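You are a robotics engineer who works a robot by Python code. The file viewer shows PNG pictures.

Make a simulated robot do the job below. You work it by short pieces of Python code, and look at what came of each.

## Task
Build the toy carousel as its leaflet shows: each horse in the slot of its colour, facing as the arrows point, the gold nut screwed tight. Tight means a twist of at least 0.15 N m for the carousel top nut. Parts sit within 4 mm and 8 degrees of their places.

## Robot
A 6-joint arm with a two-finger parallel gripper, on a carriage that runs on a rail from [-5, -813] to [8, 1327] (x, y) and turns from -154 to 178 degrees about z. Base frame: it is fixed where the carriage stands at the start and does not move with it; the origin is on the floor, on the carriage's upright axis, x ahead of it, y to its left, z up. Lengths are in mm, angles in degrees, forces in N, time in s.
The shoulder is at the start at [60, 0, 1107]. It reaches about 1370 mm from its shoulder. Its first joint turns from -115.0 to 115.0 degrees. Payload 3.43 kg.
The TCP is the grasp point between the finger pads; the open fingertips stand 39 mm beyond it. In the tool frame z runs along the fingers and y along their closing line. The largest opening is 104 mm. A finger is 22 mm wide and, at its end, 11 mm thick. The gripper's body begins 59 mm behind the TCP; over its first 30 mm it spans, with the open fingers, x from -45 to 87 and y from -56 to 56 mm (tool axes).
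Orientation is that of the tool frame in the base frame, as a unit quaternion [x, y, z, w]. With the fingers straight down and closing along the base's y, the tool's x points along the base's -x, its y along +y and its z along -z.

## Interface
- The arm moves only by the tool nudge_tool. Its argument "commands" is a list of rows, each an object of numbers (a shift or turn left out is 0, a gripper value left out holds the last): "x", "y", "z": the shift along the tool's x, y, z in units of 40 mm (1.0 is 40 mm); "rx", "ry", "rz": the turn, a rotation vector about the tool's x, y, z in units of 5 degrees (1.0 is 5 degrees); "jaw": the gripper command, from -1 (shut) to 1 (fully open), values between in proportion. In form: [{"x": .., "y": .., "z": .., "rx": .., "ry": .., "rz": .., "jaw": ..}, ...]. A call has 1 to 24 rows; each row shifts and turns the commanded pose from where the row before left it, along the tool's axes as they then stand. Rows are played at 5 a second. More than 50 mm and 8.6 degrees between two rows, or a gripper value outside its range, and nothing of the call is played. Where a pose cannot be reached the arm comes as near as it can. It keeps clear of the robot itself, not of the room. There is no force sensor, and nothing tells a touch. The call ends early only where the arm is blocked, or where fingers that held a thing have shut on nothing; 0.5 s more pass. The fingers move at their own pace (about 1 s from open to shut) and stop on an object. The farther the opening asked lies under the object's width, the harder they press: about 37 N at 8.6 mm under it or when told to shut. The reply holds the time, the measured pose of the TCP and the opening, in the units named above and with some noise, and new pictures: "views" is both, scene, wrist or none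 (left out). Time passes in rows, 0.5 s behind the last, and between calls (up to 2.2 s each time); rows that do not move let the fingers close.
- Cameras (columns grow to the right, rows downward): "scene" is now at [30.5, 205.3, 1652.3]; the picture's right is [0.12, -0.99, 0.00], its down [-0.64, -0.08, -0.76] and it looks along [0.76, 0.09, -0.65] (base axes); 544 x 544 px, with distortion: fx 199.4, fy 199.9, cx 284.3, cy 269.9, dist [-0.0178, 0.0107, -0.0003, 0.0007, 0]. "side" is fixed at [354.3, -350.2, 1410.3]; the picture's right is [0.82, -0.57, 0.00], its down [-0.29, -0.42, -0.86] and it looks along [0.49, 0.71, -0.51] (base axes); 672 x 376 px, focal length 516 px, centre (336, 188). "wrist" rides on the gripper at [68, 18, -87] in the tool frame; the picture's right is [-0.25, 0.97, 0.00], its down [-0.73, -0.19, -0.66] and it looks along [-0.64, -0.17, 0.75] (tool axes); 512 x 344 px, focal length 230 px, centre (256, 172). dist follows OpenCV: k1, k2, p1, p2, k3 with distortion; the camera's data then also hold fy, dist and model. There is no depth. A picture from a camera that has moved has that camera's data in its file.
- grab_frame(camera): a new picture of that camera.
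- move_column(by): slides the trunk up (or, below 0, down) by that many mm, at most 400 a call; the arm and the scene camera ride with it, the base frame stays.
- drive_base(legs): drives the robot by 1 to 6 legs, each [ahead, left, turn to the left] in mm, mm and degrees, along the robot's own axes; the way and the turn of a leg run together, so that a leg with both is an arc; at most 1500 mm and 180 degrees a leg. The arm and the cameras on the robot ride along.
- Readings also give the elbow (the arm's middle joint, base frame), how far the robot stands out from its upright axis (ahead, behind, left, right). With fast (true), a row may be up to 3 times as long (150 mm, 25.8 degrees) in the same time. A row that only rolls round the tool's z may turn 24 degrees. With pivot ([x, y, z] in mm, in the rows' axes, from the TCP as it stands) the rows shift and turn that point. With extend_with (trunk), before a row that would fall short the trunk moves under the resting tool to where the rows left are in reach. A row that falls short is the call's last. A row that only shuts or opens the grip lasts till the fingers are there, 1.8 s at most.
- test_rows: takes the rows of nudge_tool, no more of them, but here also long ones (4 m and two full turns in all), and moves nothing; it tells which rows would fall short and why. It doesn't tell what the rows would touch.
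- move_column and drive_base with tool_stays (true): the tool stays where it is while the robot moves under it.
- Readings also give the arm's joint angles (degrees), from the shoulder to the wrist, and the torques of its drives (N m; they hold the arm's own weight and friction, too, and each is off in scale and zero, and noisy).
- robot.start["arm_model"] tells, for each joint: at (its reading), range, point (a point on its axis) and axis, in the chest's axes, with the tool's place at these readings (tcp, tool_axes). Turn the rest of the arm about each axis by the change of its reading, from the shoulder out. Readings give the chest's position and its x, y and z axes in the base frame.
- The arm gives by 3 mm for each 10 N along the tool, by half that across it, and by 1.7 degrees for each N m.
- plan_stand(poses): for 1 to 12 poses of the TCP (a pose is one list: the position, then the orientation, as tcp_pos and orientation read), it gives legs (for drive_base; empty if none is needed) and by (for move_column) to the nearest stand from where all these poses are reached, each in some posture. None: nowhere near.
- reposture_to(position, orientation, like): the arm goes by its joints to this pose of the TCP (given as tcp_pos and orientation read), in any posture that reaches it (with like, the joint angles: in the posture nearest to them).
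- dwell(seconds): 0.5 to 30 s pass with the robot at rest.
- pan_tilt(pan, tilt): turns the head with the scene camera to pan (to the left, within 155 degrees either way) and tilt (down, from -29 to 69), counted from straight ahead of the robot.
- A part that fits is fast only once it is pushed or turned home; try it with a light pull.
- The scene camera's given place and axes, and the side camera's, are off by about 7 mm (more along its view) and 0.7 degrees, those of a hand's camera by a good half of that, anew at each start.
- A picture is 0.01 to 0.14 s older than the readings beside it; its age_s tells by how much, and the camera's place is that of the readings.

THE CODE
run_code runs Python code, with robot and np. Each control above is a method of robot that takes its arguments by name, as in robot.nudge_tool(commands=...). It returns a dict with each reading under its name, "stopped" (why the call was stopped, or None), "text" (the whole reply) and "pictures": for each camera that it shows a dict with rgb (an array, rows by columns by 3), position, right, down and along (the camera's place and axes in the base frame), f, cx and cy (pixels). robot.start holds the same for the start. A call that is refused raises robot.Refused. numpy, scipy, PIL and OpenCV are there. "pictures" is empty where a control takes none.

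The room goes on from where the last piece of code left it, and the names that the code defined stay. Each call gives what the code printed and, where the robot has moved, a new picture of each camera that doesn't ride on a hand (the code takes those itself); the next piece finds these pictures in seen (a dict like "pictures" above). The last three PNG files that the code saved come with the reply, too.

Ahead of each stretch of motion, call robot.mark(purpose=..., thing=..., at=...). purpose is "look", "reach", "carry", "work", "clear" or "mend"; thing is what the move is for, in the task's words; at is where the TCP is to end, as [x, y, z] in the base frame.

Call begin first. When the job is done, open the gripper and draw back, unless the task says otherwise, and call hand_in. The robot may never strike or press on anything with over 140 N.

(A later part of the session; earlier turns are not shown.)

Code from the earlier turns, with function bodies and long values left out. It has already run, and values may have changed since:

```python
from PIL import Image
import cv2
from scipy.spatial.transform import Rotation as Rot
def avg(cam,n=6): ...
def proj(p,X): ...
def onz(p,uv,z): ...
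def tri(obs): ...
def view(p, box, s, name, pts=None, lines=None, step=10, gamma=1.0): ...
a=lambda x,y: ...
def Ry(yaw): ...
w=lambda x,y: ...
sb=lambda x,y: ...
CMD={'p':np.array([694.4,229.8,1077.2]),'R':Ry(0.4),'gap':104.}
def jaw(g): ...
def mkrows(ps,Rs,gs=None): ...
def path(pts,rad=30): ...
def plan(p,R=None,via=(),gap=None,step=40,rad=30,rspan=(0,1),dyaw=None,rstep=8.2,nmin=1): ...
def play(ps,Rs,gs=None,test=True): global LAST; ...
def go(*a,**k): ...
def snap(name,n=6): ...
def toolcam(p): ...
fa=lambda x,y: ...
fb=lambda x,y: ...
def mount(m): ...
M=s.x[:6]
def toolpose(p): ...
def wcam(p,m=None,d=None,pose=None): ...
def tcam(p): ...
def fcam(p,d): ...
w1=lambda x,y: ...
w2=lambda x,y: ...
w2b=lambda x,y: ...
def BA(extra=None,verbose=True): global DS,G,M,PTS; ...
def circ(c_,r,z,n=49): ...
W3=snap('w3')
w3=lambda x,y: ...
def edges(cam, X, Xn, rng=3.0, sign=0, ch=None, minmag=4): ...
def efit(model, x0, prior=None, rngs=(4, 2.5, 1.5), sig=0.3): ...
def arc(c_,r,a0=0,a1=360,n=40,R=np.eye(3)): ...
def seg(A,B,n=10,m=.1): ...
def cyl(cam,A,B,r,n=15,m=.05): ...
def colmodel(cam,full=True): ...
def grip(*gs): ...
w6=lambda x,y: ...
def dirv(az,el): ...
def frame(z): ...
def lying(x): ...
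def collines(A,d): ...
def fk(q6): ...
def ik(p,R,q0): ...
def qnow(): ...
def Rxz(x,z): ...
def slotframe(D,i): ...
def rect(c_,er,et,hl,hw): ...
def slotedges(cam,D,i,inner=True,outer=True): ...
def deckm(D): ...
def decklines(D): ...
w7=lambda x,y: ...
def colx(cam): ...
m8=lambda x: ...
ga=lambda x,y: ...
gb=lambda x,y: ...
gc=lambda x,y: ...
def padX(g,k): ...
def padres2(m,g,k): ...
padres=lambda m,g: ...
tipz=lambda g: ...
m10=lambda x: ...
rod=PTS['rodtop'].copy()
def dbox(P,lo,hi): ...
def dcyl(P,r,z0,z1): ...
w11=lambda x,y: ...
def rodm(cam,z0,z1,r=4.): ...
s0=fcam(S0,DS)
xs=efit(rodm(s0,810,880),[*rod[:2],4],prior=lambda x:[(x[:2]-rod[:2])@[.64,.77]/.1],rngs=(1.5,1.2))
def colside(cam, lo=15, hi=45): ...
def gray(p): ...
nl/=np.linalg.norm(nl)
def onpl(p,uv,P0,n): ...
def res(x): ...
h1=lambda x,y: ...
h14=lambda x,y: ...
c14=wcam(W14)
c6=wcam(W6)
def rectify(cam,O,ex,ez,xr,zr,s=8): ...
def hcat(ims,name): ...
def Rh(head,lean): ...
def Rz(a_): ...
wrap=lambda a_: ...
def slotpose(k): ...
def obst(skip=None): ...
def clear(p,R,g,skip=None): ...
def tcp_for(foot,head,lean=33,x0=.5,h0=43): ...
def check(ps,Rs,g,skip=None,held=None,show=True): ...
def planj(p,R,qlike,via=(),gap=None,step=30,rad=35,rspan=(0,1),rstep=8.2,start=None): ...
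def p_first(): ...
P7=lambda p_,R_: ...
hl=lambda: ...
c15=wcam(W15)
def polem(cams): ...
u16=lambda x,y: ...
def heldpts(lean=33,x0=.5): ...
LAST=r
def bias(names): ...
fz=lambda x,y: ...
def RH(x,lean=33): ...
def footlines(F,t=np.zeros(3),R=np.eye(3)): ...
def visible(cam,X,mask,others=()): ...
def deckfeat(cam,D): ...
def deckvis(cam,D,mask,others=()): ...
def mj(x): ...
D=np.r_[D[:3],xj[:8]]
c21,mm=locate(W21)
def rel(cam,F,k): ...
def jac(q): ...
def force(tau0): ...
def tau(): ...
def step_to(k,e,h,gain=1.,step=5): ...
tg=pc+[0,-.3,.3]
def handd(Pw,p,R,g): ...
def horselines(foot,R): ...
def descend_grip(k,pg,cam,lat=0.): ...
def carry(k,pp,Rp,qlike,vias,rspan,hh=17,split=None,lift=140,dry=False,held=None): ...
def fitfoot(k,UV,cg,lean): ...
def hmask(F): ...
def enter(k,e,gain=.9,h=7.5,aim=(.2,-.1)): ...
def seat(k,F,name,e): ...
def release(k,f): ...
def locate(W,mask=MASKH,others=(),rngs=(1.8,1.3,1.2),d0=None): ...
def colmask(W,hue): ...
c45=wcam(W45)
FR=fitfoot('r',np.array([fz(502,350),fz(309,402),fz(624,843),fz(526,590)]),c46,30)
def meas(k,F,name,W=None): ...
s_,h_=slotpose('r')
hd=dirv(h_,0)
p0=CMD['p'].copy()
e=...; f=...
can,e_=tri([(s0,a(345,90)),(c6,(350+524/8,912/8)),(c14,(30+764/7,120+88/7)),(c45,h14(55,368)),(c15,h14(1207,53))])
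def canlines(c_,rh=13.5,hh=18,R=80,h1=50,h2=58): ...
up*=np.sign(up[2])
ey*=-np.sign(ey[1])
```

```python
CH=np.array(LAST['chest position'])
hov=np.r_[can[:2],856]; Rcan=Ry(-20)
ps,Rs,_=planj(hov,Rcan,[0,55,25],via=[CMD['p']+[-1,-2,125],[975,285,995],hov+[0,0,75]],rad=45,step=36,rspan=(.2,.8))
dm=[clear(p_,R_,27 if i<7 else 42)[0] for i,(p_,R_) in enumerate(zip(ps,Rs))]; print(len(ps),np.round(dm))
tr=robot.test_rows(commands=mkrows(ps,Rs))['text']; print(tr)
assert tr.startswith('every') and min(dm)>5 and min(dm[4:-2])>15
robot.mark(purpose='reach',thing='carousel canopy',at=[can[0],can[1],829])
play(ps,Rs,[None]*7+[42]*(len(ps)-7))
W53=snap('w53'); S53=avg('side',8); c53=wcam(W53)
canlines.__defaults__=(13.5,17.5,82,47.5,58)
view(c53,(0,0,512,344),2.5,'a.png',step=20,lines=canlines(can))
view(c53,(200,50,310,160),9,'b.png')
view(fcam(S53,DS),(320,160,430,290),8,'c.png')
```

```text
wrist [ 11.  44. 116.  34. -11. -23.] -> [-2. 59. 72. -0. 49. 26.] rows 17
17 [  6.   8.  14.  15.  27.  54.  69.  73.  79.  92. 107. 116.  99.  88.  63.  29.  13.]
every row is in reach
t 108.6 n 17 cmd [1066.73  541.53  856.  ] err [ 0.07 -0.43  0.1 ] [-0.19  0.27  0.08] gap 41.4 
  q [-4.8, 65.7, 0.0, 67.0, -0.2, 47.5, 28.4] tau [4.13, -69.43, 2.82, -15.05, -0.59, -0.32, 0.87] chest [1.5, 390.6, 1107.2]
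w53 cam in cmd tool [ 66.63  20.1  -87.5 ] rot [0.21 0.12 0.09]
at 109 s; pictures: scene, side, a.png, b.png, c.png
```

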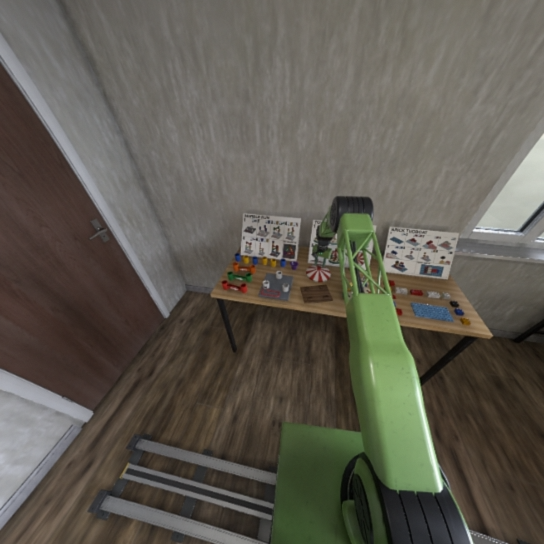

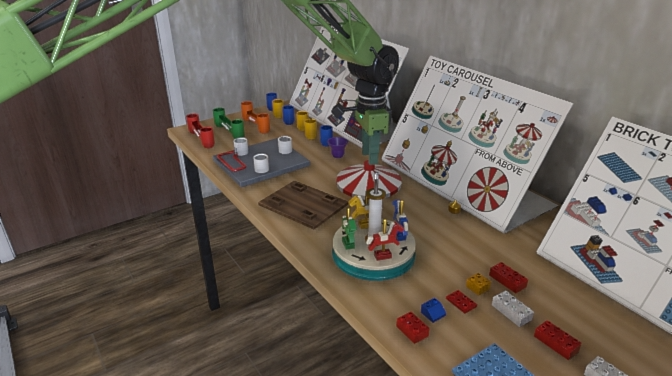

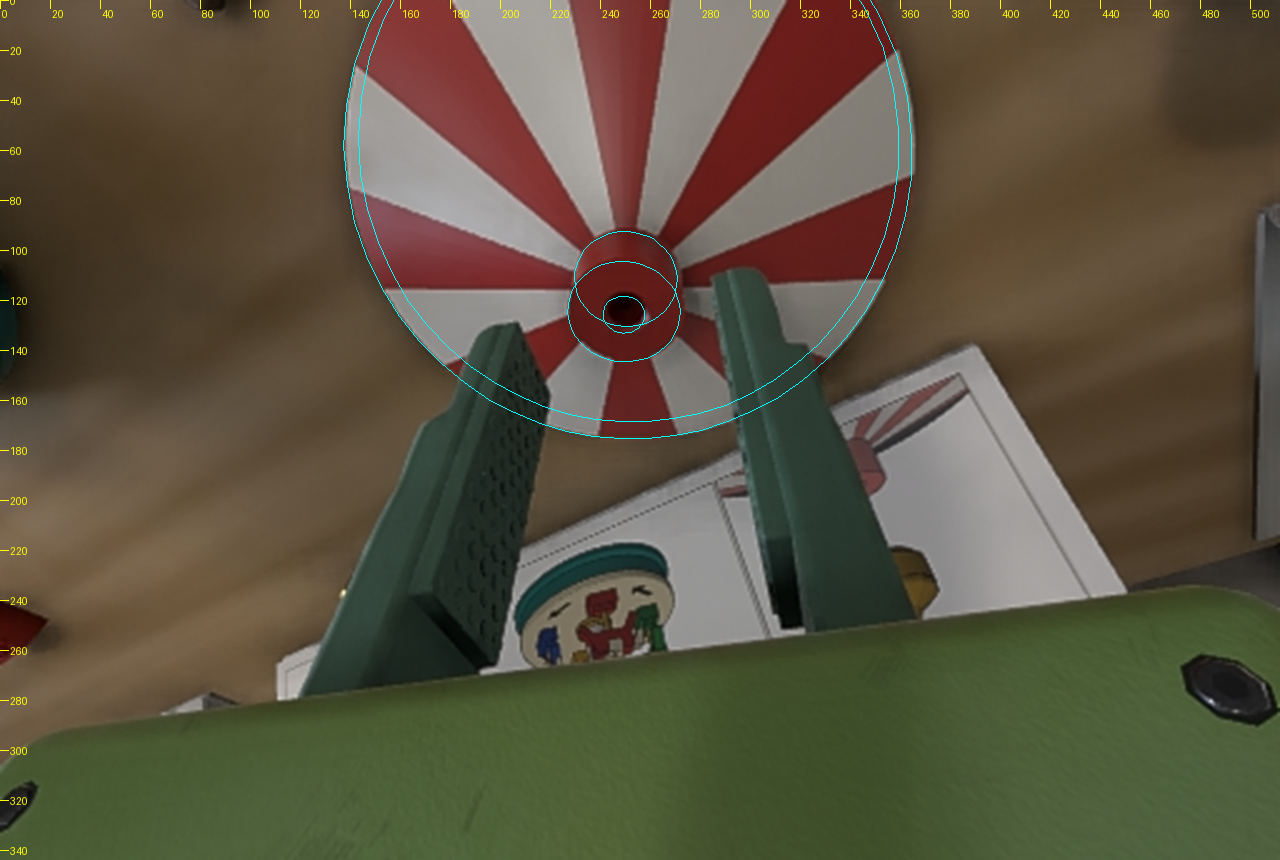

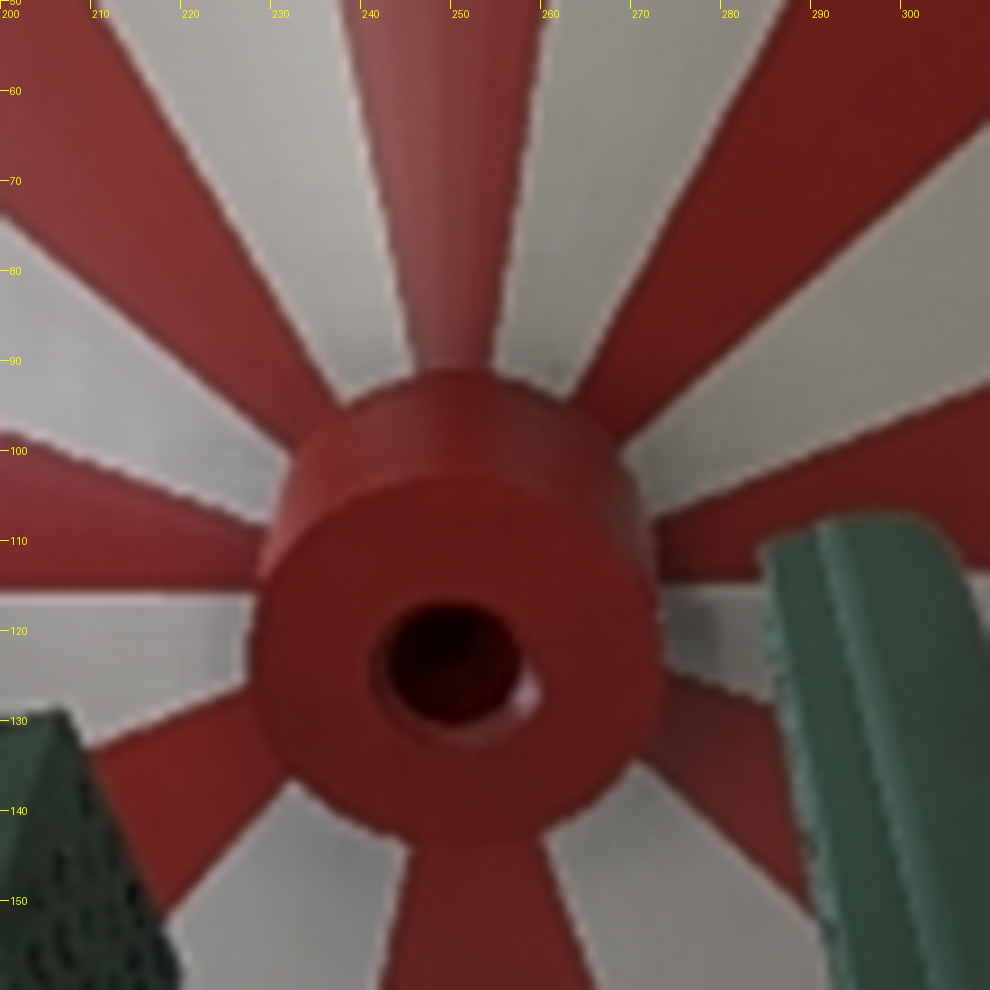

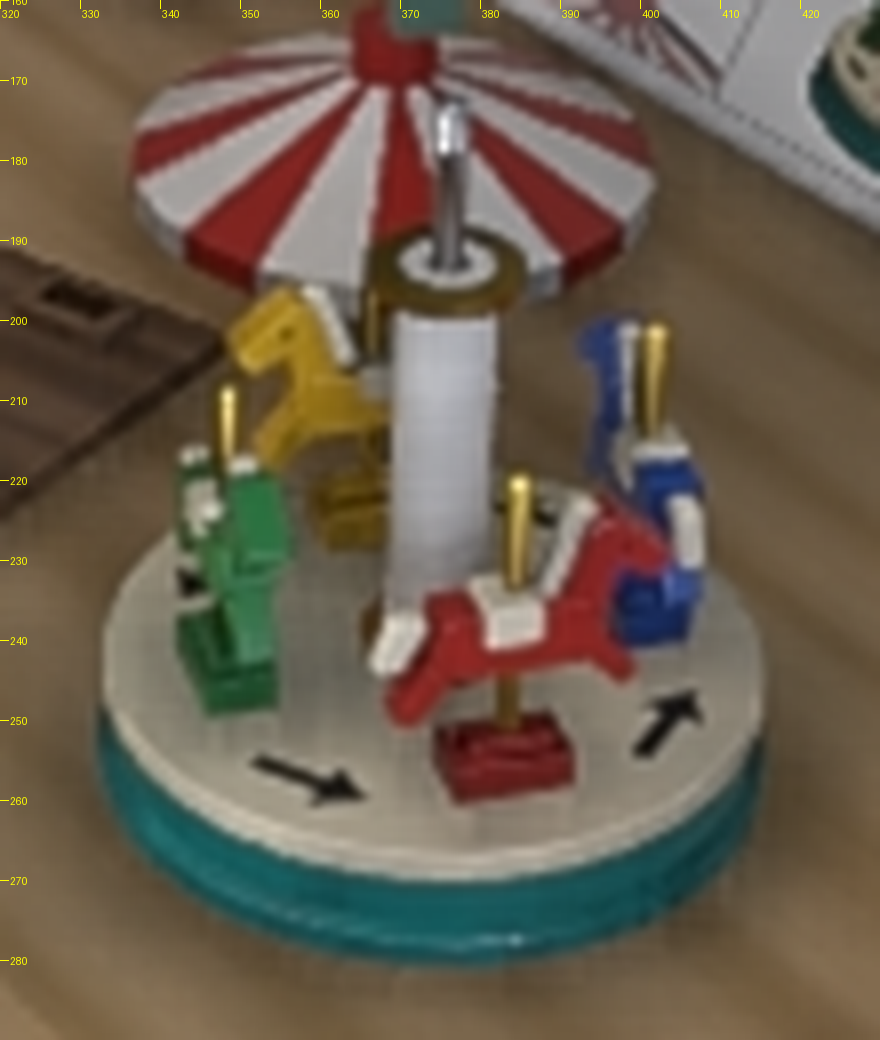

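```python
def canframe(x): return x[:3],Rot.from_rotvec([x[3],x[4],0],degrees=True).as_matrix()@Rz(x[5])
def canfeat(cam,c_,Rr,g,kind='w'):
    rh,hh,R_,h1=g; o=[]; P=lambda r,a_,h:c_+Rr@np.r_[r*np.cos(np.radians(a_)),r*np.sin(np.radians(a_)),-h]
    v=Rr.T@(cam['position']-c_); ac=np.degrees(np.arctan2(v[1],v[0]))
    for i in range(16):
        a_=22.5*i; da=abs(wrap(a_-ac)); db=abs(wrap(a_+11.25-ac))
        if kind=='w' or da<80: o.append((cam,*seg(P(rh,a_,hh),P(R_,a_,h1),8,.1)))
        if (kind=='w' and db>60) or (kind=='s' and (db<50 or 100<db<130)): o.append((cam,*seg(P(R_,a_,h1),P(R_,a_+22.5,h1),5,.15)))
        if kind=='w' and i%2 and (db<65 or db>100): o.append((cam,*arc(c_-Rr[:,2]*(hh if db<90 else 0),rh,a_+7,a_+15.5,4,R=Rr)))
    return o
def fingmask(g):
    m=np.zeros((344,512),np.uint8); tc=mount(M)
    for s_ in (1,-1):
        P=np.array([[x,s_*y,z] for x in(-11,11) for y in(g/2,g/2+15) for z in(tipz(g),-55)]); cv2.fillConvexPoly(m,cv2.convexHull(proj(tc,P).round().astype(np.int32)),1)
    m[232:]=1; return cv2.dilate(m,np.ones((7,7),np.uint8))
def masked(model,x0,mask):
    V=[]
    for c_,X,Xn in model(x0):
        u=proj(c_,X); ui=np.clip(u.astype(int),0,np.array(mask.shape[::-1])-1); V.append((mask[ui[:,1],ui[:,0]]==0)&(u[:,1]>3))
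    return lambda x:[(c_,X[v],Xn[v]) for (c_,X,Xn),v in zip(model(x),V) if v.any()]
mc=masked(lambda x:canfeat(c53,*canframe(x),x[6:]),np.r_[can,0,0,.4,13.5,17.5,82,47.5],fingmask(41.4))
xc=efit(mc,np.r_[can,0,0,.4,13.5,17.5,82,47.5],prior=lambda x:np.repeat([(x[2]-can[2])/.1,x[3]/.1,x[4]/.1],9)/3,rngs=(3,1.5,1.2))
CG=xc[6:]; ht=(xc[:3]-c53['t'])@c53['Rt']; print(ht)
tg=CMD['p']+CMD['R']@(ht-[0,0,10.6])
robot.mark(purpose='reach',thing='carousel canopy',at=list(tg))
go(tg,step=12)
W54=snap('w54'); c54=wcam(W54)
mc=masked(lambda x:canfeat(c54,*canframe(x),CG),xc[:6],fingmask(41.4)); x54=efit(mc,xc[:6],rngs=(4,2,1.2))
ht=(x54[:3]-c54['t'])@c54['Rt']; print(ht)
assert abs(ht[0])<3 and abs(ht[1])<3 and 8<ht[2]<15
tg=CMD['p']+CMD['R']@((ht-[0,0,10])*.7)
play([tg,tg],[CMD['R']]*2,[None,16])
W55=snap('w55'); c55=wcam(W55); S55=avg('side',8)
mc=masked(lambda x:canfeat(c55,*canframe(x),CG),xc[:6],fingmask(26)); x55=efit(mc,xc[:6],rngs=(4,2,1.2))
print((x55[:3]-c55['t'])@c55['Rt'])
view(c55,(100,0,400,250),4,'a.png',step=20,pts=np.vstack([m[1] for m in mc(x55)]))
```

```text
Traceback (most recent call last):
  File "code79", line 23, in <module>
    xc=efit(mc,np.r_[can,0,0,.4,13.5,17.5,82,47.5],prior=lambda x:np.repeat([(x[2]-can[2])/.1,x[3]/.1,x[4]/.1],9)/3,rngs=(3,1.5,1.2))
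  File "code12", line 38, in efit
    s=least_squares(res,x,loss='cauchy',f_scale=1.5); x=s.x
  File "code12", line 34, in res
    for (c_,X,Xn),(e,n) in zip(model(x),E):
                               ~~~~~^^^
  File "code79", line 21, in <lambda>
    return lambda x:[(c_,X[v],Xn[v]) for (c_,X,Xn),v in zip(model(x),V) if v.any()]
                         ~^^^
IndexError: boolean index did not match indexed array along axis 0; size of axis is 5 but size of corresponding boolean axis is 8
at 109 s; pictures: none, as the robot has not moved
```

```python
def canfeat(cam,c_,Rr,g,ac,kind='w'):
    rh,hh,R_,h1=g; o=[]; P=lambda r,a_,h:c_+Rr@np.r_[r*np.cos(np.radians(a_)),r*np.sin(np.radians(a_)),-h]
    for i in range(16):
        a_=22.5*i; da=abs(wrap(a_-ac)); db=abs(wrap(a_+11.25-ac))
        if kind=='w' or da<100: o.append((cam,*seg(P(rh,a_,hh),P(R_,a_,h1),8,.1)) if kind=='w' else (cam,*seg(P(rh,a_,hh)*.65+.35*P(R_,a_,h1),P(R_,a_,h1),8,.1)))
        if (kind=='w' and db>60): o.append((cam,*seg(P(R_,a_,h1),P(R_,a_+22.5,h1),5,.15)))
        if kind=='w' and i%2 and (db<65 or db>100): o.append((cam,*arc(c_-Rr[:,2]*(hh if db<90 else 0),rh,a_+7,a_+15.5,4,R=Rr)))
    return o
def canm(cam,x0,mask,kind='w'):
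    c_,Rr=canframe(x0); v=Rr.T@(cam['position']-c_); ac=np.degrees(np.arctan2(v[1],v[0]))
    return masked(lambda x:canfeat(cam,*canframe(x),x[6:] if len(x)>6 else CG,ac,kind),x0,mask)
x0=np.r_[can,0,0,.4,13.5,17.5,82,47.5]
xc=efit(canm(c53,x0,fingmask(41.4)),x0,prior=lambda x:np.repeat([(x[2]-can[2])/.1,x[3]/.1,x[4]/.1],9)/3,rngs=(3,1.5,1.2))
CG=xc[6:]; ht=(xc[:3]-c53['t'])@c53['Rt']; print(ht)
assert np.abs(ht-[0,0,37.5]).max()<3
tg=CMD['p']+CMD['R']@(ht-[0,0,10.6])
robot.mark(purpose='reach',thing='carousel canopy',at=list(tg))
go(tg,step=12)
W54=snap('w54'); c54=wcam(W54)
x54=efit(canm(c54,xc[:6],fingmask(41.4)),xc[:6],rngs=(4,2,1.2))
ht=(x54[:3]-c54['t'])@c54['Rt']; print(ht)
assert abs(ht[0])<3 and abs(ht[1])<3 and 8<ht[2]<15
tg=CMD['p']+CMD['R']@((ht-[0,0,10])*.7)
play([tg,tg],[CMD['R']]*2,[None,16])
W55=snap('w55'); c55=wcam(W55); S55=avg('side',8)
mc=canm(c55,xc[:6],fingmask(26)); x55=efit(mc,xc[:6],rngs=(4,2,1.2))
print((x55[:3]-c55['t'])@c55['Rt'])
view(c55,(100,0,400,250),4,'a.png',step=20,pts=np.vstack([m[1] for m in mc(x55)]))
```

```text
fit [1066.51  542.33  818.59   -0.     -0.06    0.57   13.84   17.18   83.36   47.47] +- [0.1  0.08 0.1  0.06 0.07 0.04 0.05 0.29 0.19 0.33] n 183 med 0.17
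[ 1.19  0.37 37.57]
t 109.7 n 4 cmd [1065.74  542.28  829.03] err [ 0.36 -0.48  0.37] [-0.19  0.27  0.08] gap 41.4 
  q [-4.9, 67.2, 0.0, 67.1, -0.2, 45.9, 28.5] tau [4.61, -69.56, 2.5, -15.05, -0.64, -0.25, 0.92] chest [1.6, 390.6, 1107.2]
w54 cam in cmd tool [ 67.6   18.94 -86.47] rot [0.18 0.17 0.02]
fit [1066.33  542.5   818.22   -0.05   -0.12    0.65] +- [0.07 0.06 0.1  0.06 0.07 0.04] n 143 med 0.19
[-0.09  0.48 10.56]
t 110.6 n 2 cmd [1065.92  542.58  828.64] err [ 0.98 -0.98 -0.24] [-0.07  0.25  0.08] gap 25.9 
  q [-4.9, 67.2, 0.0, 67.1, -0.1, 45.8, 28.4] tau [4.08, -70.31, 2.33, -15.41, -0.6, -0.34, 0.93] chest [1.6, 390.6, 1107.2]
w55 cam in cmd tool [ 67.88  18.63 -85.96] rot [0.1  0.1  0.03]
fit [1066.65  542.09  818.32   -0.06   -0.19    1.06] +- [0.07 0.07 0.1  0.06 0.07 0.04] n 134 med 0.2
[-0.17  0.09  9.53]
at 111 s; pictures: scene, side, a.png
```

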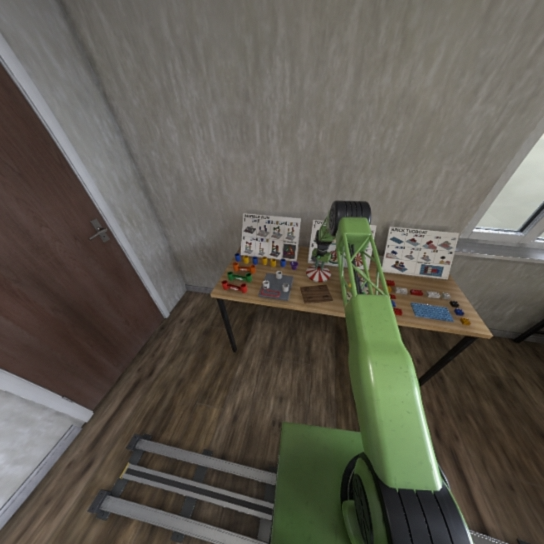

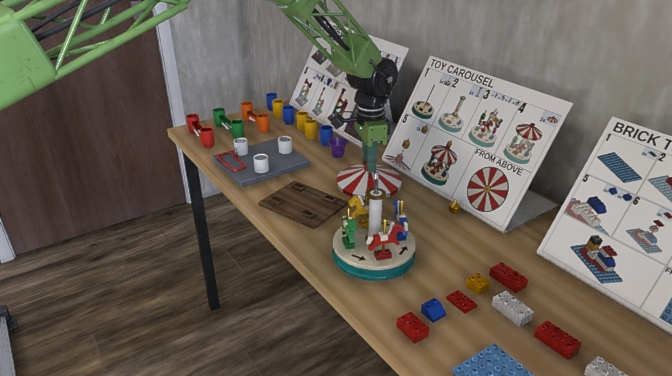

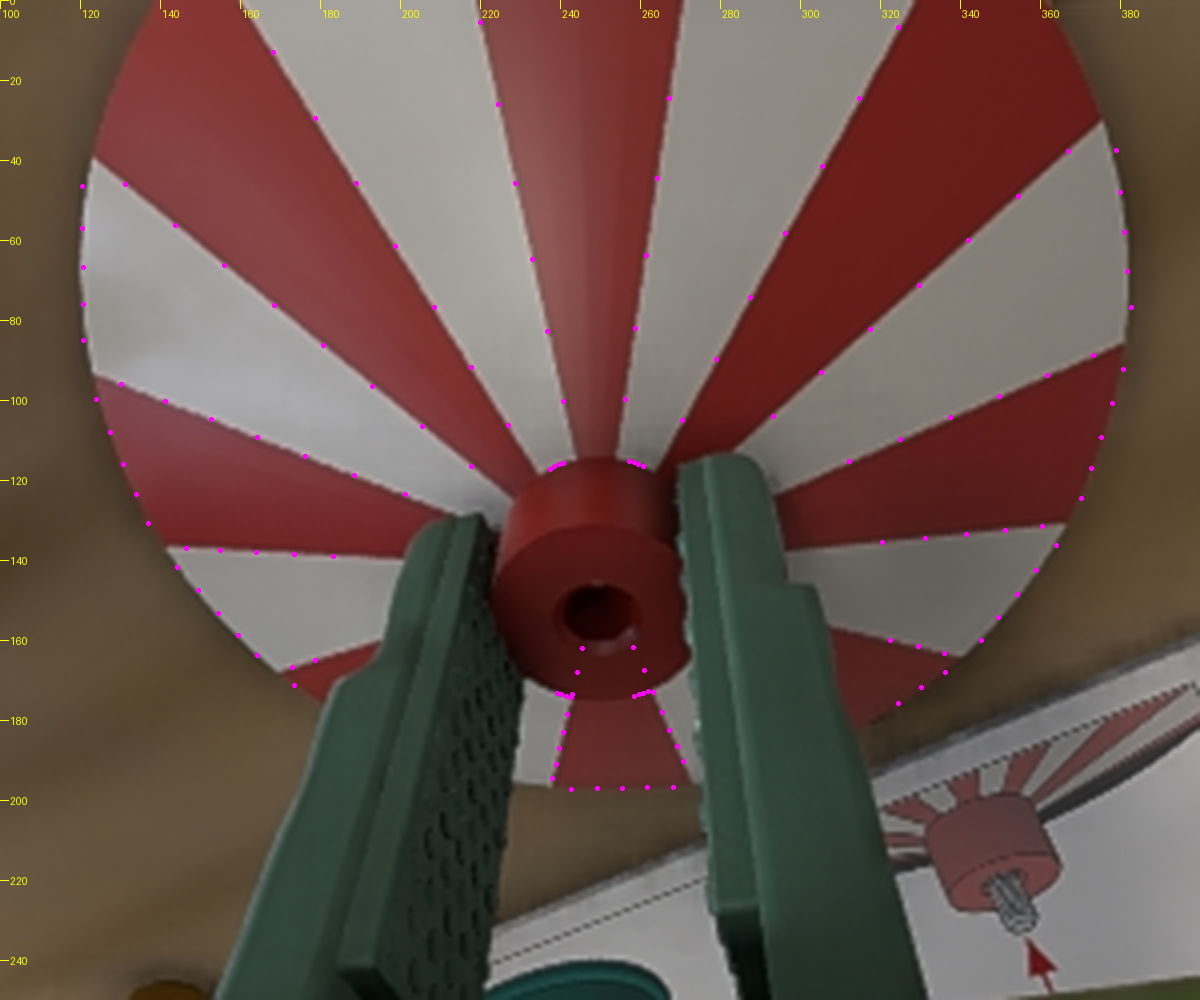

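```python
p0=CMD['p'].copy(); Rpl=Ry(3.3); tgt=np.r_[rod[:2]+[.2,.5],999]
ps,Rs,_=plan(tgt,Rpl,via=[p0+[-3,0,110],[990,440,1040],np.r_[tgt[:2],1045]],rad=45,step=27,rspan=(.15,.8))
rim=np.vstack([circ([0,0],84,68),circ([0,0],84,57)]); OB=np.vstack([v for k,v in obst().items() if k!='can'])
dm=[np.linalg.norm((rim@R_.T+p_)[:,None]-OB[None],axis=2).min() for p_,R_ in zip(ps,Rs)]; print(len(ps),np.round(dm),[int(p_[2]) for p_ in ps])
tr=robot.test_rows(commands=mkrows(ps,Rs))['text']; print(tr)
assert tr.startswith('every') and min(dm)>15
robot.mark(purpose='carry',thing='carousel canopy',at=[rod[0],rod[1],947])
r=play(ps,Rs)
HT=(x55[:3]-c55['t'])@c55['Rt']
def canmeas(name):
    W=snap(name,4); c_=wcam(W); S=fcam(avg('side',8),DS); x0=np.r_[c_['t']+c_['Rt']@HT,0,0,24.4]
    xw=efit(canm(c_,x0,fingmask(26)),x0,rngs=(4,2,1.2)); print('in tool',(xw[:3]-c_['t'])@c_['Rt'],'wrist: hub-rod',xw[:3]-rod)
    ms=canm(S,xw,np.zeros((376,672),np.uint8),'s')
    x2=efit(lambda x:ms(np.r_[x[:2],xw[2:5],x[2]]),np.r_[xw[:2],xw[5]],rngs=(1.5,1.2)); dd=x2[:2]-xs[:2]; print('side: hub-rod',dd,'across',dd@[.77,-.64],'along',dd@[.64,.77])
    view(S,(310,130,450,290),6,'c.png',pts=np.vstack([m[1] for m in ms(np.r_[x2[:2],xw[2:5],x2[2]])]),lines=decklines(D)[:1]); view(c_,(0,0,512,344),2.5,'a.png',step=20,pts=[PTS['leafm'],PTS['leafc']],gamma=.8)
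    return xw,x2
xw,x2=canmeas('w56'); TAU0=tau()
```

```text
19 [147. 142. 140. 137. 129. 118. 108.  95.  87.  85.  71.  49.  31.  26.  38.  59.  78.  66.  55.] [841, 867, 892, 918, 942, 961, 978, 994, 1010, 1025, 1035, 1040, 1041, 1042, 1043, 1044, 1036, 1011, 999]
every row is in reach
t 114.9 n 19 cmd [896.16 305.98 999.  ] err [ 2.54 -1.08  1.1 ] [-0.01  0.23  0.02] gap 25.9 
  q [9.6, 45.9, 0.0, 97.1, 0.0, 37.2, -9.3] tau [4.75, -57.21, 2.6, -13.62, -0.67, -0.32, 0.88] chest [1.5, 390.6, 1107.2]
w56 cam in cmd tool [ 65.6   16.83 -87.8 ] rot [-0.06  0.18  0.08]
fit [898.77 304.87 990.2    0.11  -0.11  24.32] +- [0.08 0.06 0.1  0.06 0.08 0.04] n 135 med 0.21
in tool [-0.19  0.12  9.53] wrist: hub-rod [ 2.81 -0.61 41.49]
fit [898.7  303.62  23.65] +- [0.6  0.52 0.65] n 72 med 0.28
side: hub-rod [ 2.86 -1.96] across 3.4559963827411107 along 0.3202396738399147
at 115 s; pictures: scene, side, c.png, a.png
```

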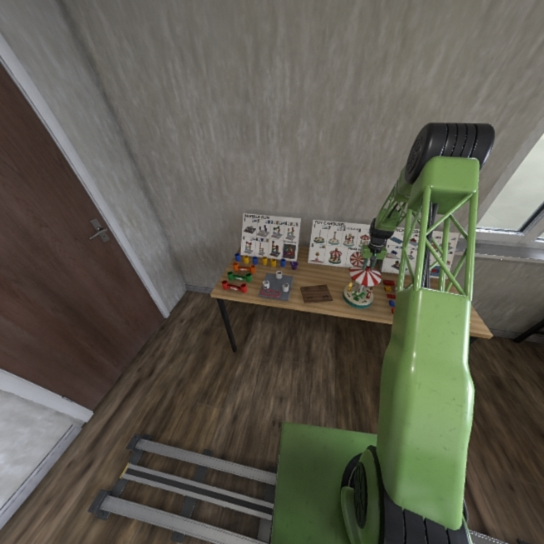

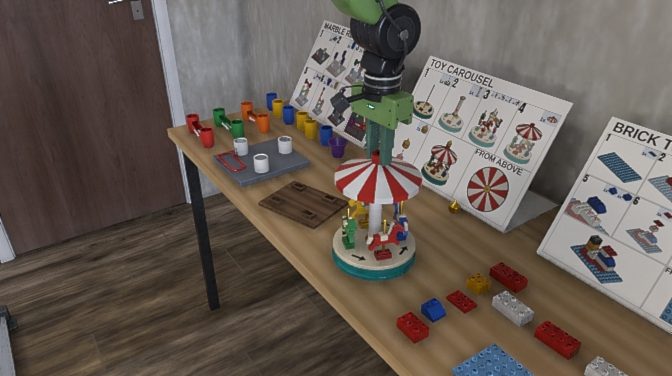

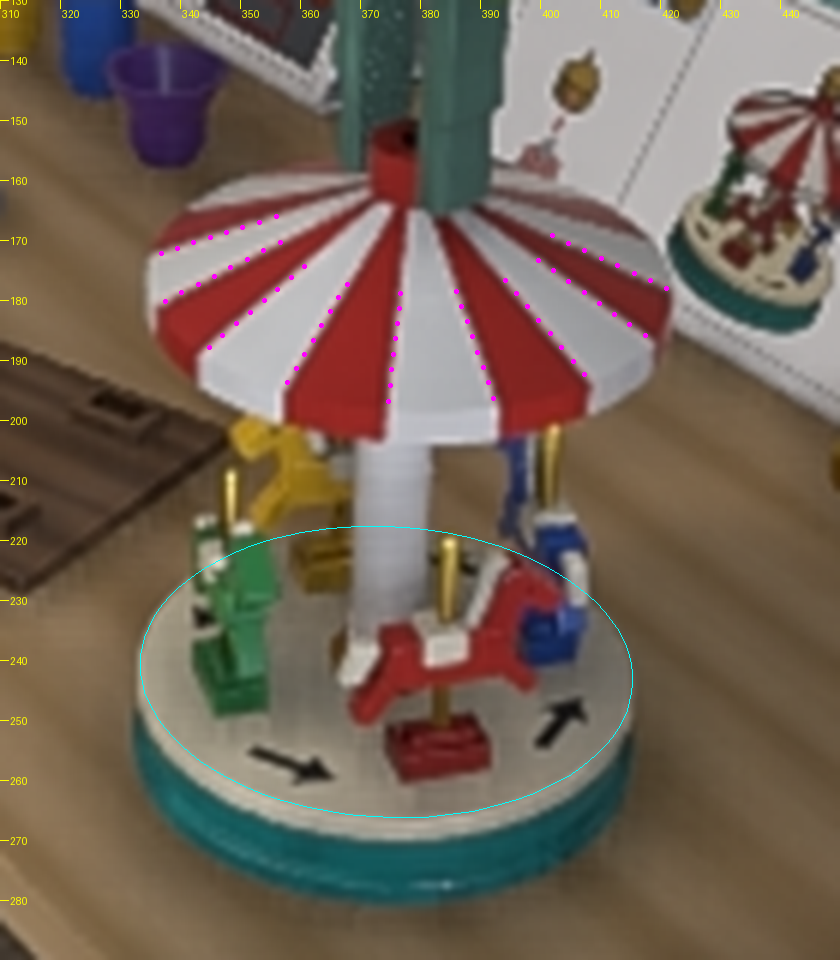

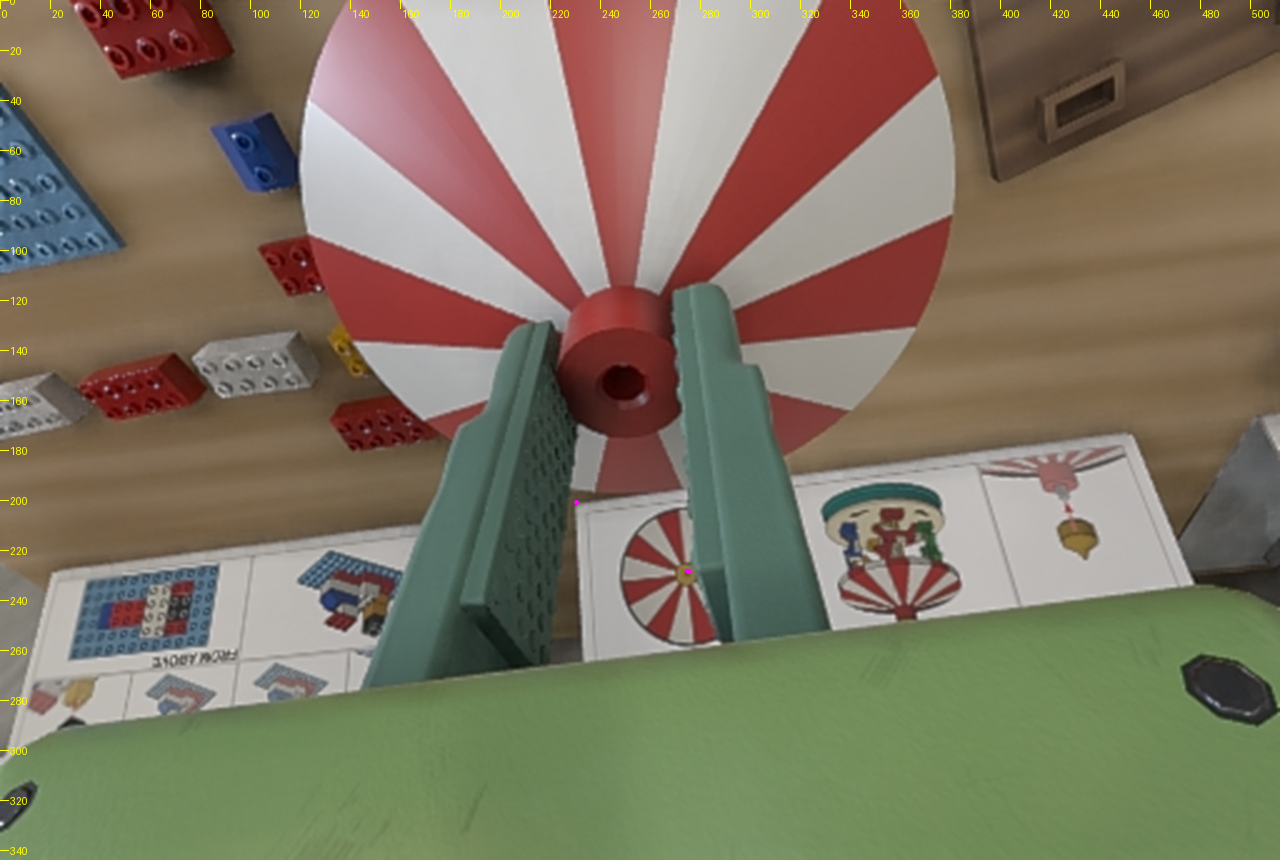

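```python
import inspect
robot.mark(purpose='carry',thing='carousel canopy',at=[894.5,306.5,947])
go(CMD['p']+np.array([-1.9,0.8,-6.0]))
force(TAU0)
xw,x2=canmeas('K2')
```

```text
t 115.5 n 1 cmd [894.26 306.78 993.  ] err [ 0.84 -2.08  0.3 ] [-0.01  0.23  0.02] gap 25.9 
  q [9.6, 46.1, 0.0, 97.6, 0.0, 36.5, -9.3] tau [4.39, -56.35, 2.22, -13.69, -0.62, -0.3, 0.87] chest [1.5, 390.6, 1107.2]
force on hand ~ [-0.2 -0.4  0.8]
K2 cam in cmd tool [ 66.2   16.96 -87.5 ] rot [-0.09  0.23  0.11]
fit [895.63 305.22 983.64   0.13  -0.11  24.3 ] +- [0.08 0.06 0.1  0.06 0.07 0.04] n 136 med 0.2
in tool [-0.15  0.13  9.51] wrist: hub-rod [-0.33 -0.25 34.93]
fit [897.68 305.87  23.63] +- [0.66 0.57 0.73] n 72 med 0.3
side: hub-rod [1.83 0.29] across 1.2253300150266648 along 1.3977581458568256
at 115 s; pictures: scene, side, c.png, a.png
```

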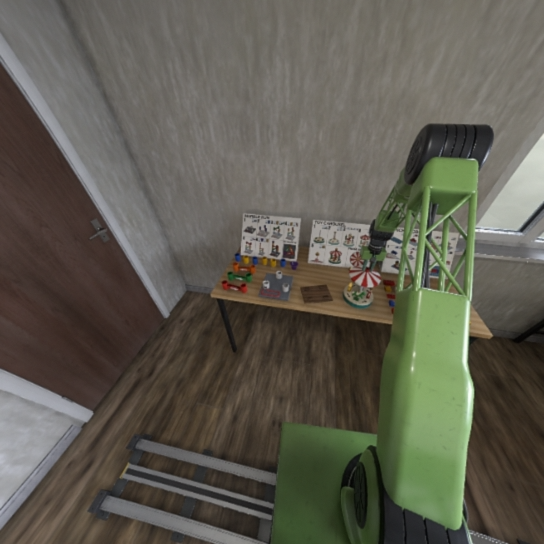

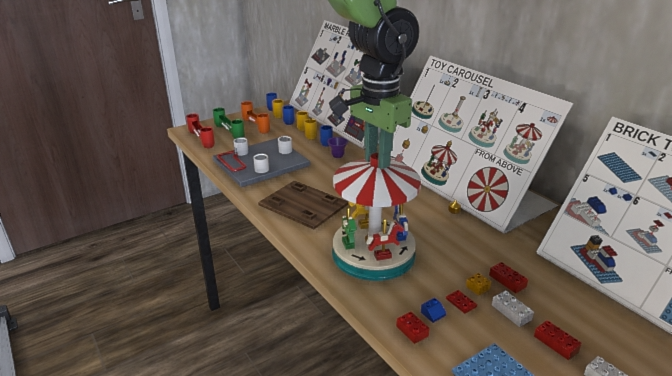

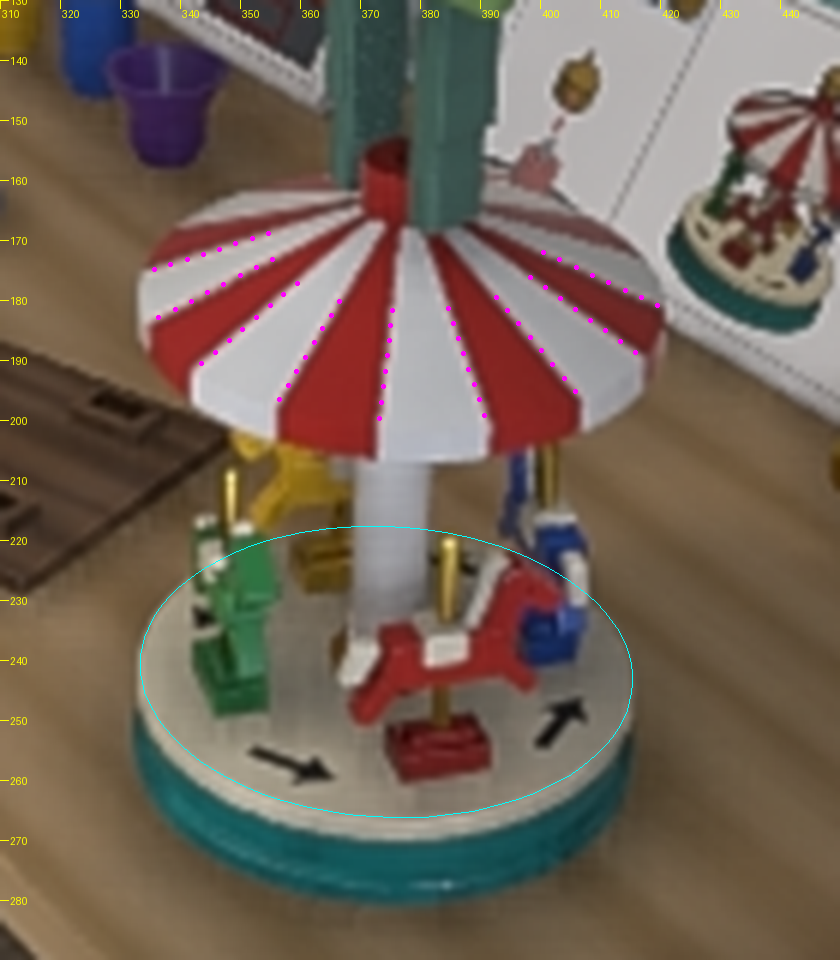

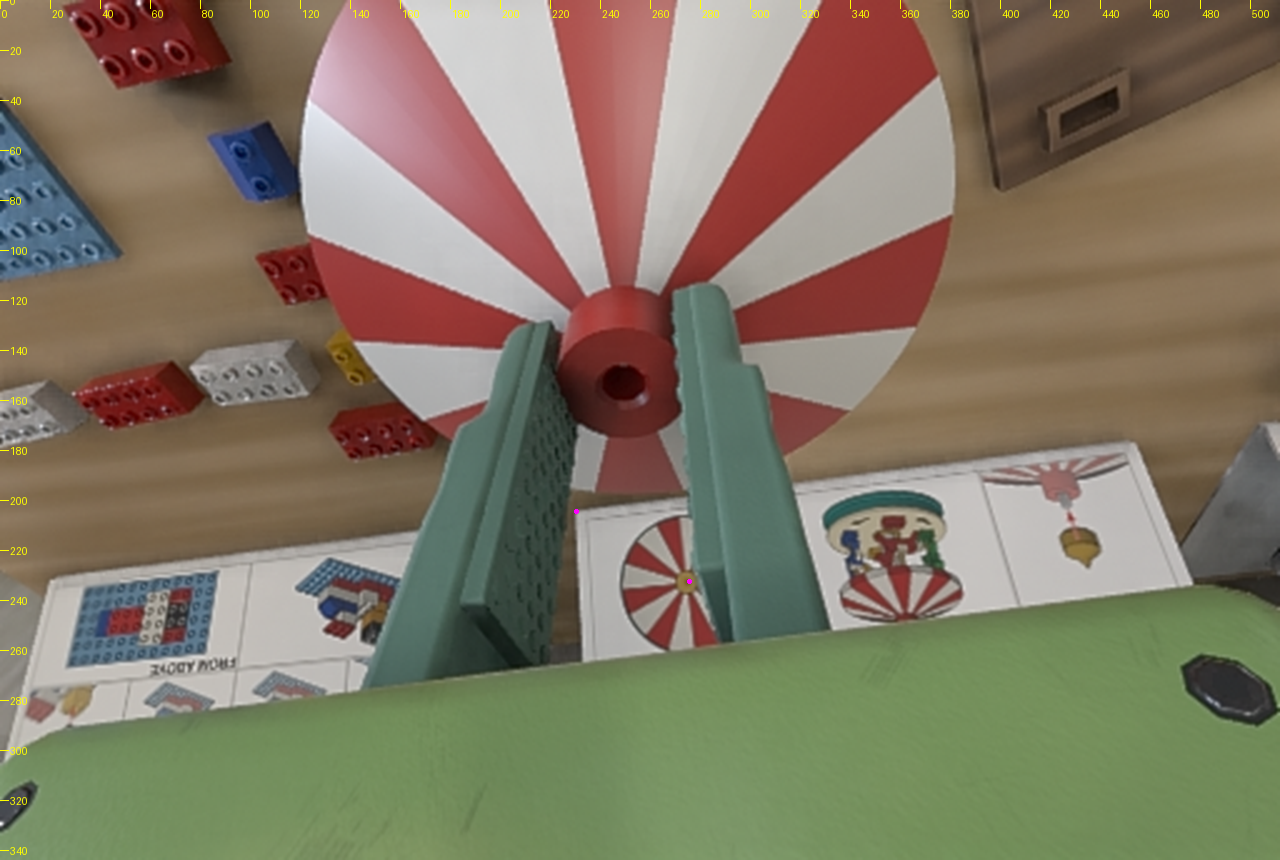

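```python
go(CMD['p']+np.array([0,0.0,-9.0]),step=4)
force(TAU0)
xw,x2=canmeas('K3')
```

```text
t 116.5 n 4 cmd [894.26 306.78 984.  ] err [ 0.94 -1.38 -0.1 ] [-0.01  0.23  0.02] gap 25.9 
  q [9.6, 46.7, 0.0, 97.9, -0.1, 35.6, -9.2] tau [4.29, -56.82, 2.47, -13.4, -0.48, -0.12, 0.92] chest [1.6, 390.6, 1107.2]
force on hand ~ [ 0.6 -0.8  0.1]
K3 cam in cmd tool [ 66.69  17.09 -86.4 ] rot [-0.03  0.28  0.11]
fit [895.46 305.56 973.83   0.08   0.05  24.3 ] +- [0.08 0.06 0.1  0.06 0.07 0.04] n 136 med 0.21
in tool [-0.22  0.12  9.54] wrist: hub-rod [-0.5   0.08 25.12]
fit [896.45 306.18  23.54] +- [0.65 0.58 0.73] n 72 med 0.28
side: hub-rod [0.6 0.6] across 0.08005212823745184 along 0.8461958502209029
at 117 s; pictures: scene, side, c.png, a.png
```

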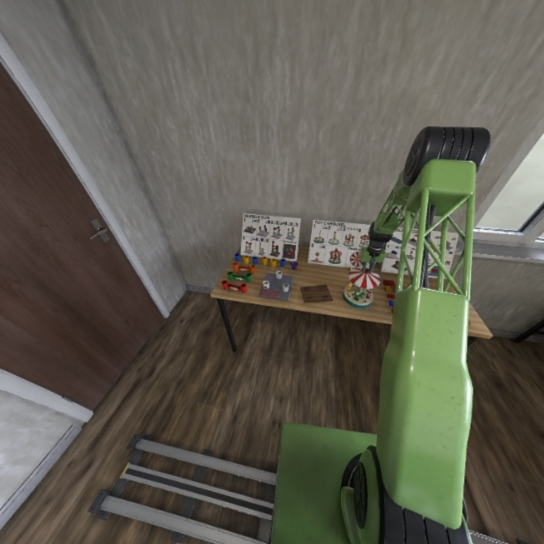

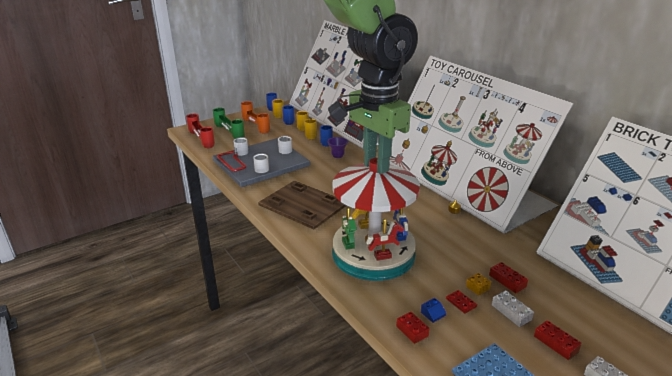

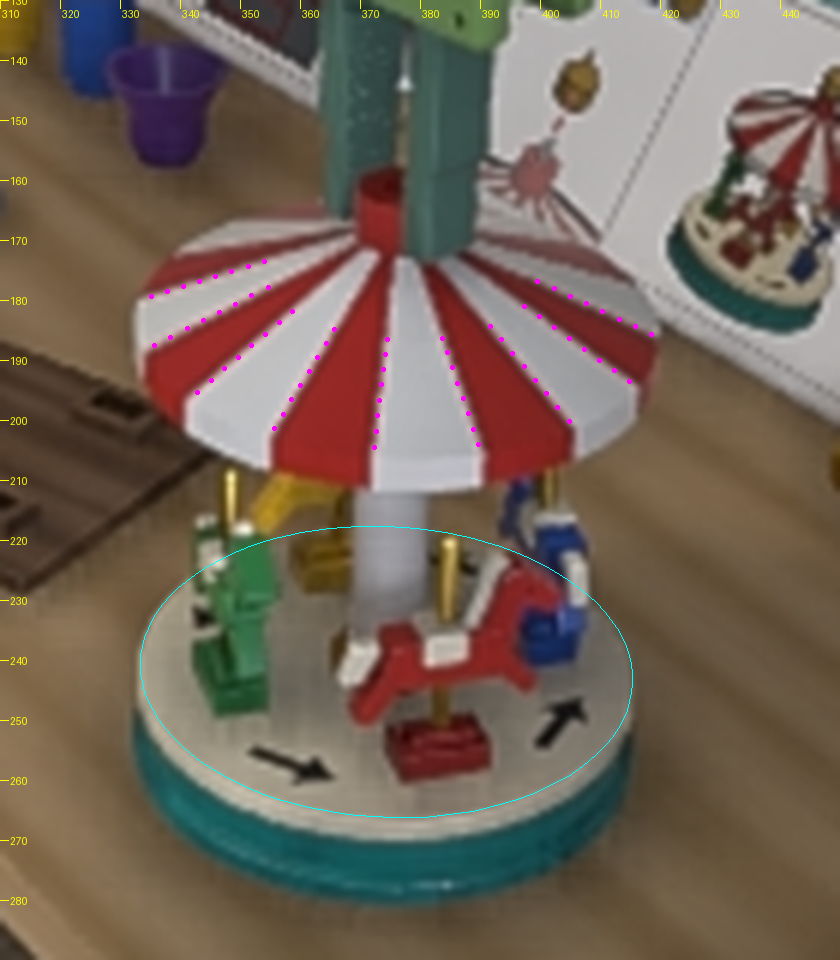

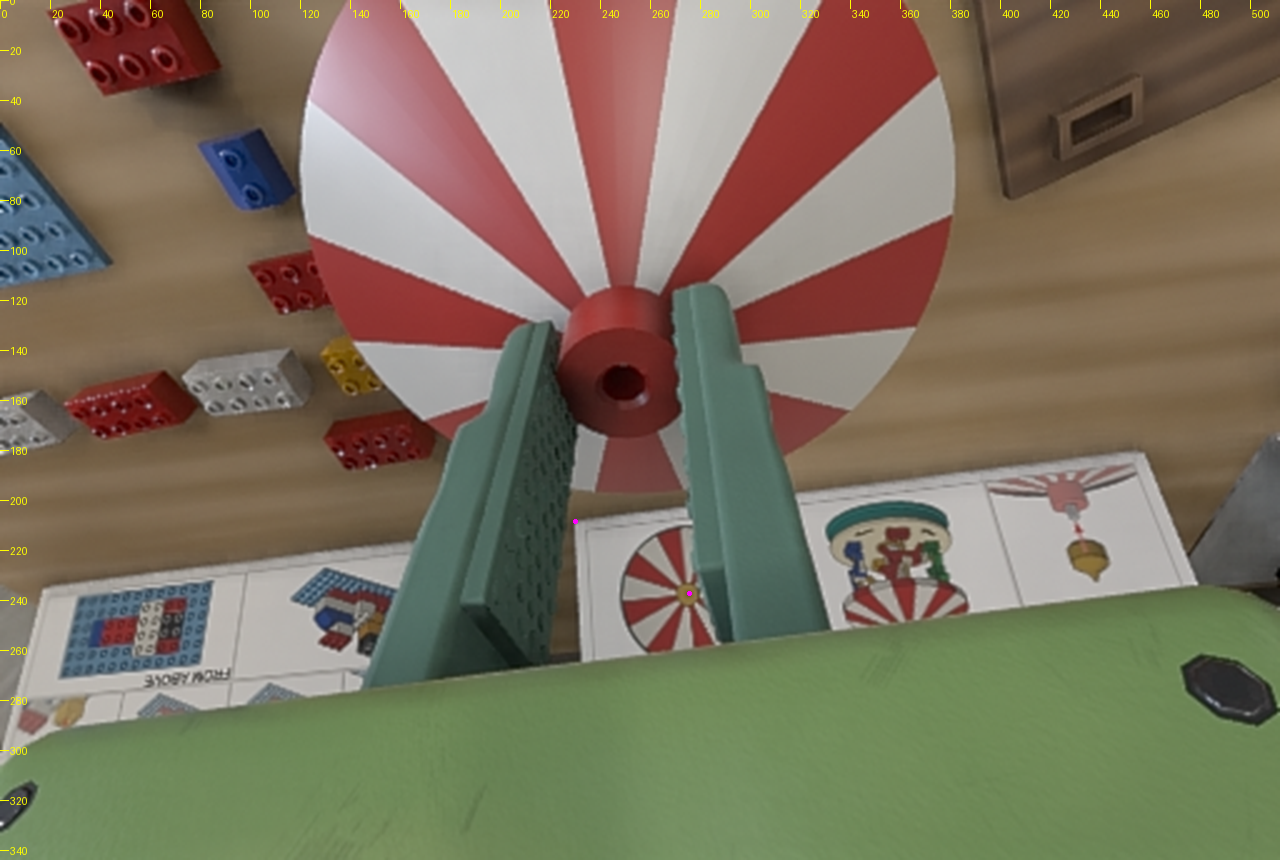

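```python
go(CMD['p']+np.array([0.1,-0.1,-12.0]),step=6)
F=force(TAU0)
if abs(F[2])<4 and np.hypot(*F[:2])<6:
    go(CMD['p']+np.array([0.1,-0.1,-18.0]),step=8)
    F=force(TAU0)
xw,x2=canmeas('K4')
```

```text
t 117.6 n 4 cmd [894.36 306.68 972.  ] err [0.14 0.02 1.5 ] [-0.12  0.11  0.02] gap 25.9 
  q [9.5, 47.3, 0.0, 98.2, -0.4, 34.6, -8.9] tau [1.12, -55.38, 2.69, -12.11, -0.34, 0.0, 0.97] chest [1.5, 390.4, 1107.2]
force on hand ~ [ 1.1 -4.2  2. ]
t 118.8 n 4 cmd [894.46 306.58 954.  ] err [-0.56 -0.88 -0.7 ] [-0.01  0.23  0.02] gap 25.9 
  q [9.6, 48.5, 0.0, 98.4, -0.3, 33.2, -9.0] tau [1.57, -56.57, 2.38, -11.29, -0.21, 0.18, 0.97] chest [1.6, 390.5, 1107.2]
force on hand ~ [ 2.4 -4.1  0.8]
K4 cam in cmd tool [ 68.76  17.71 -87.5 ] rot [0.13 0.28 0.13]
fit [893.86 305.66 944.09  -0.06   0.    24.3 ] +- [0.07 0.06 0.1  0.06 0.07 0.04] n 134 med 0.21
in tool [-0.21  0.08  9.56] wrist: hub-rod [-2.1   0.19 -4.61]
fit [896.04 305.7   23.39] +- [0.58 0.54 0.64] n 72 med 0.28
side: hub-rod [0.2  0.12] across 0.0759588950712032 along 0.22114610808920987
at 119 s; pictures: scene, side, c.png, a.png
```

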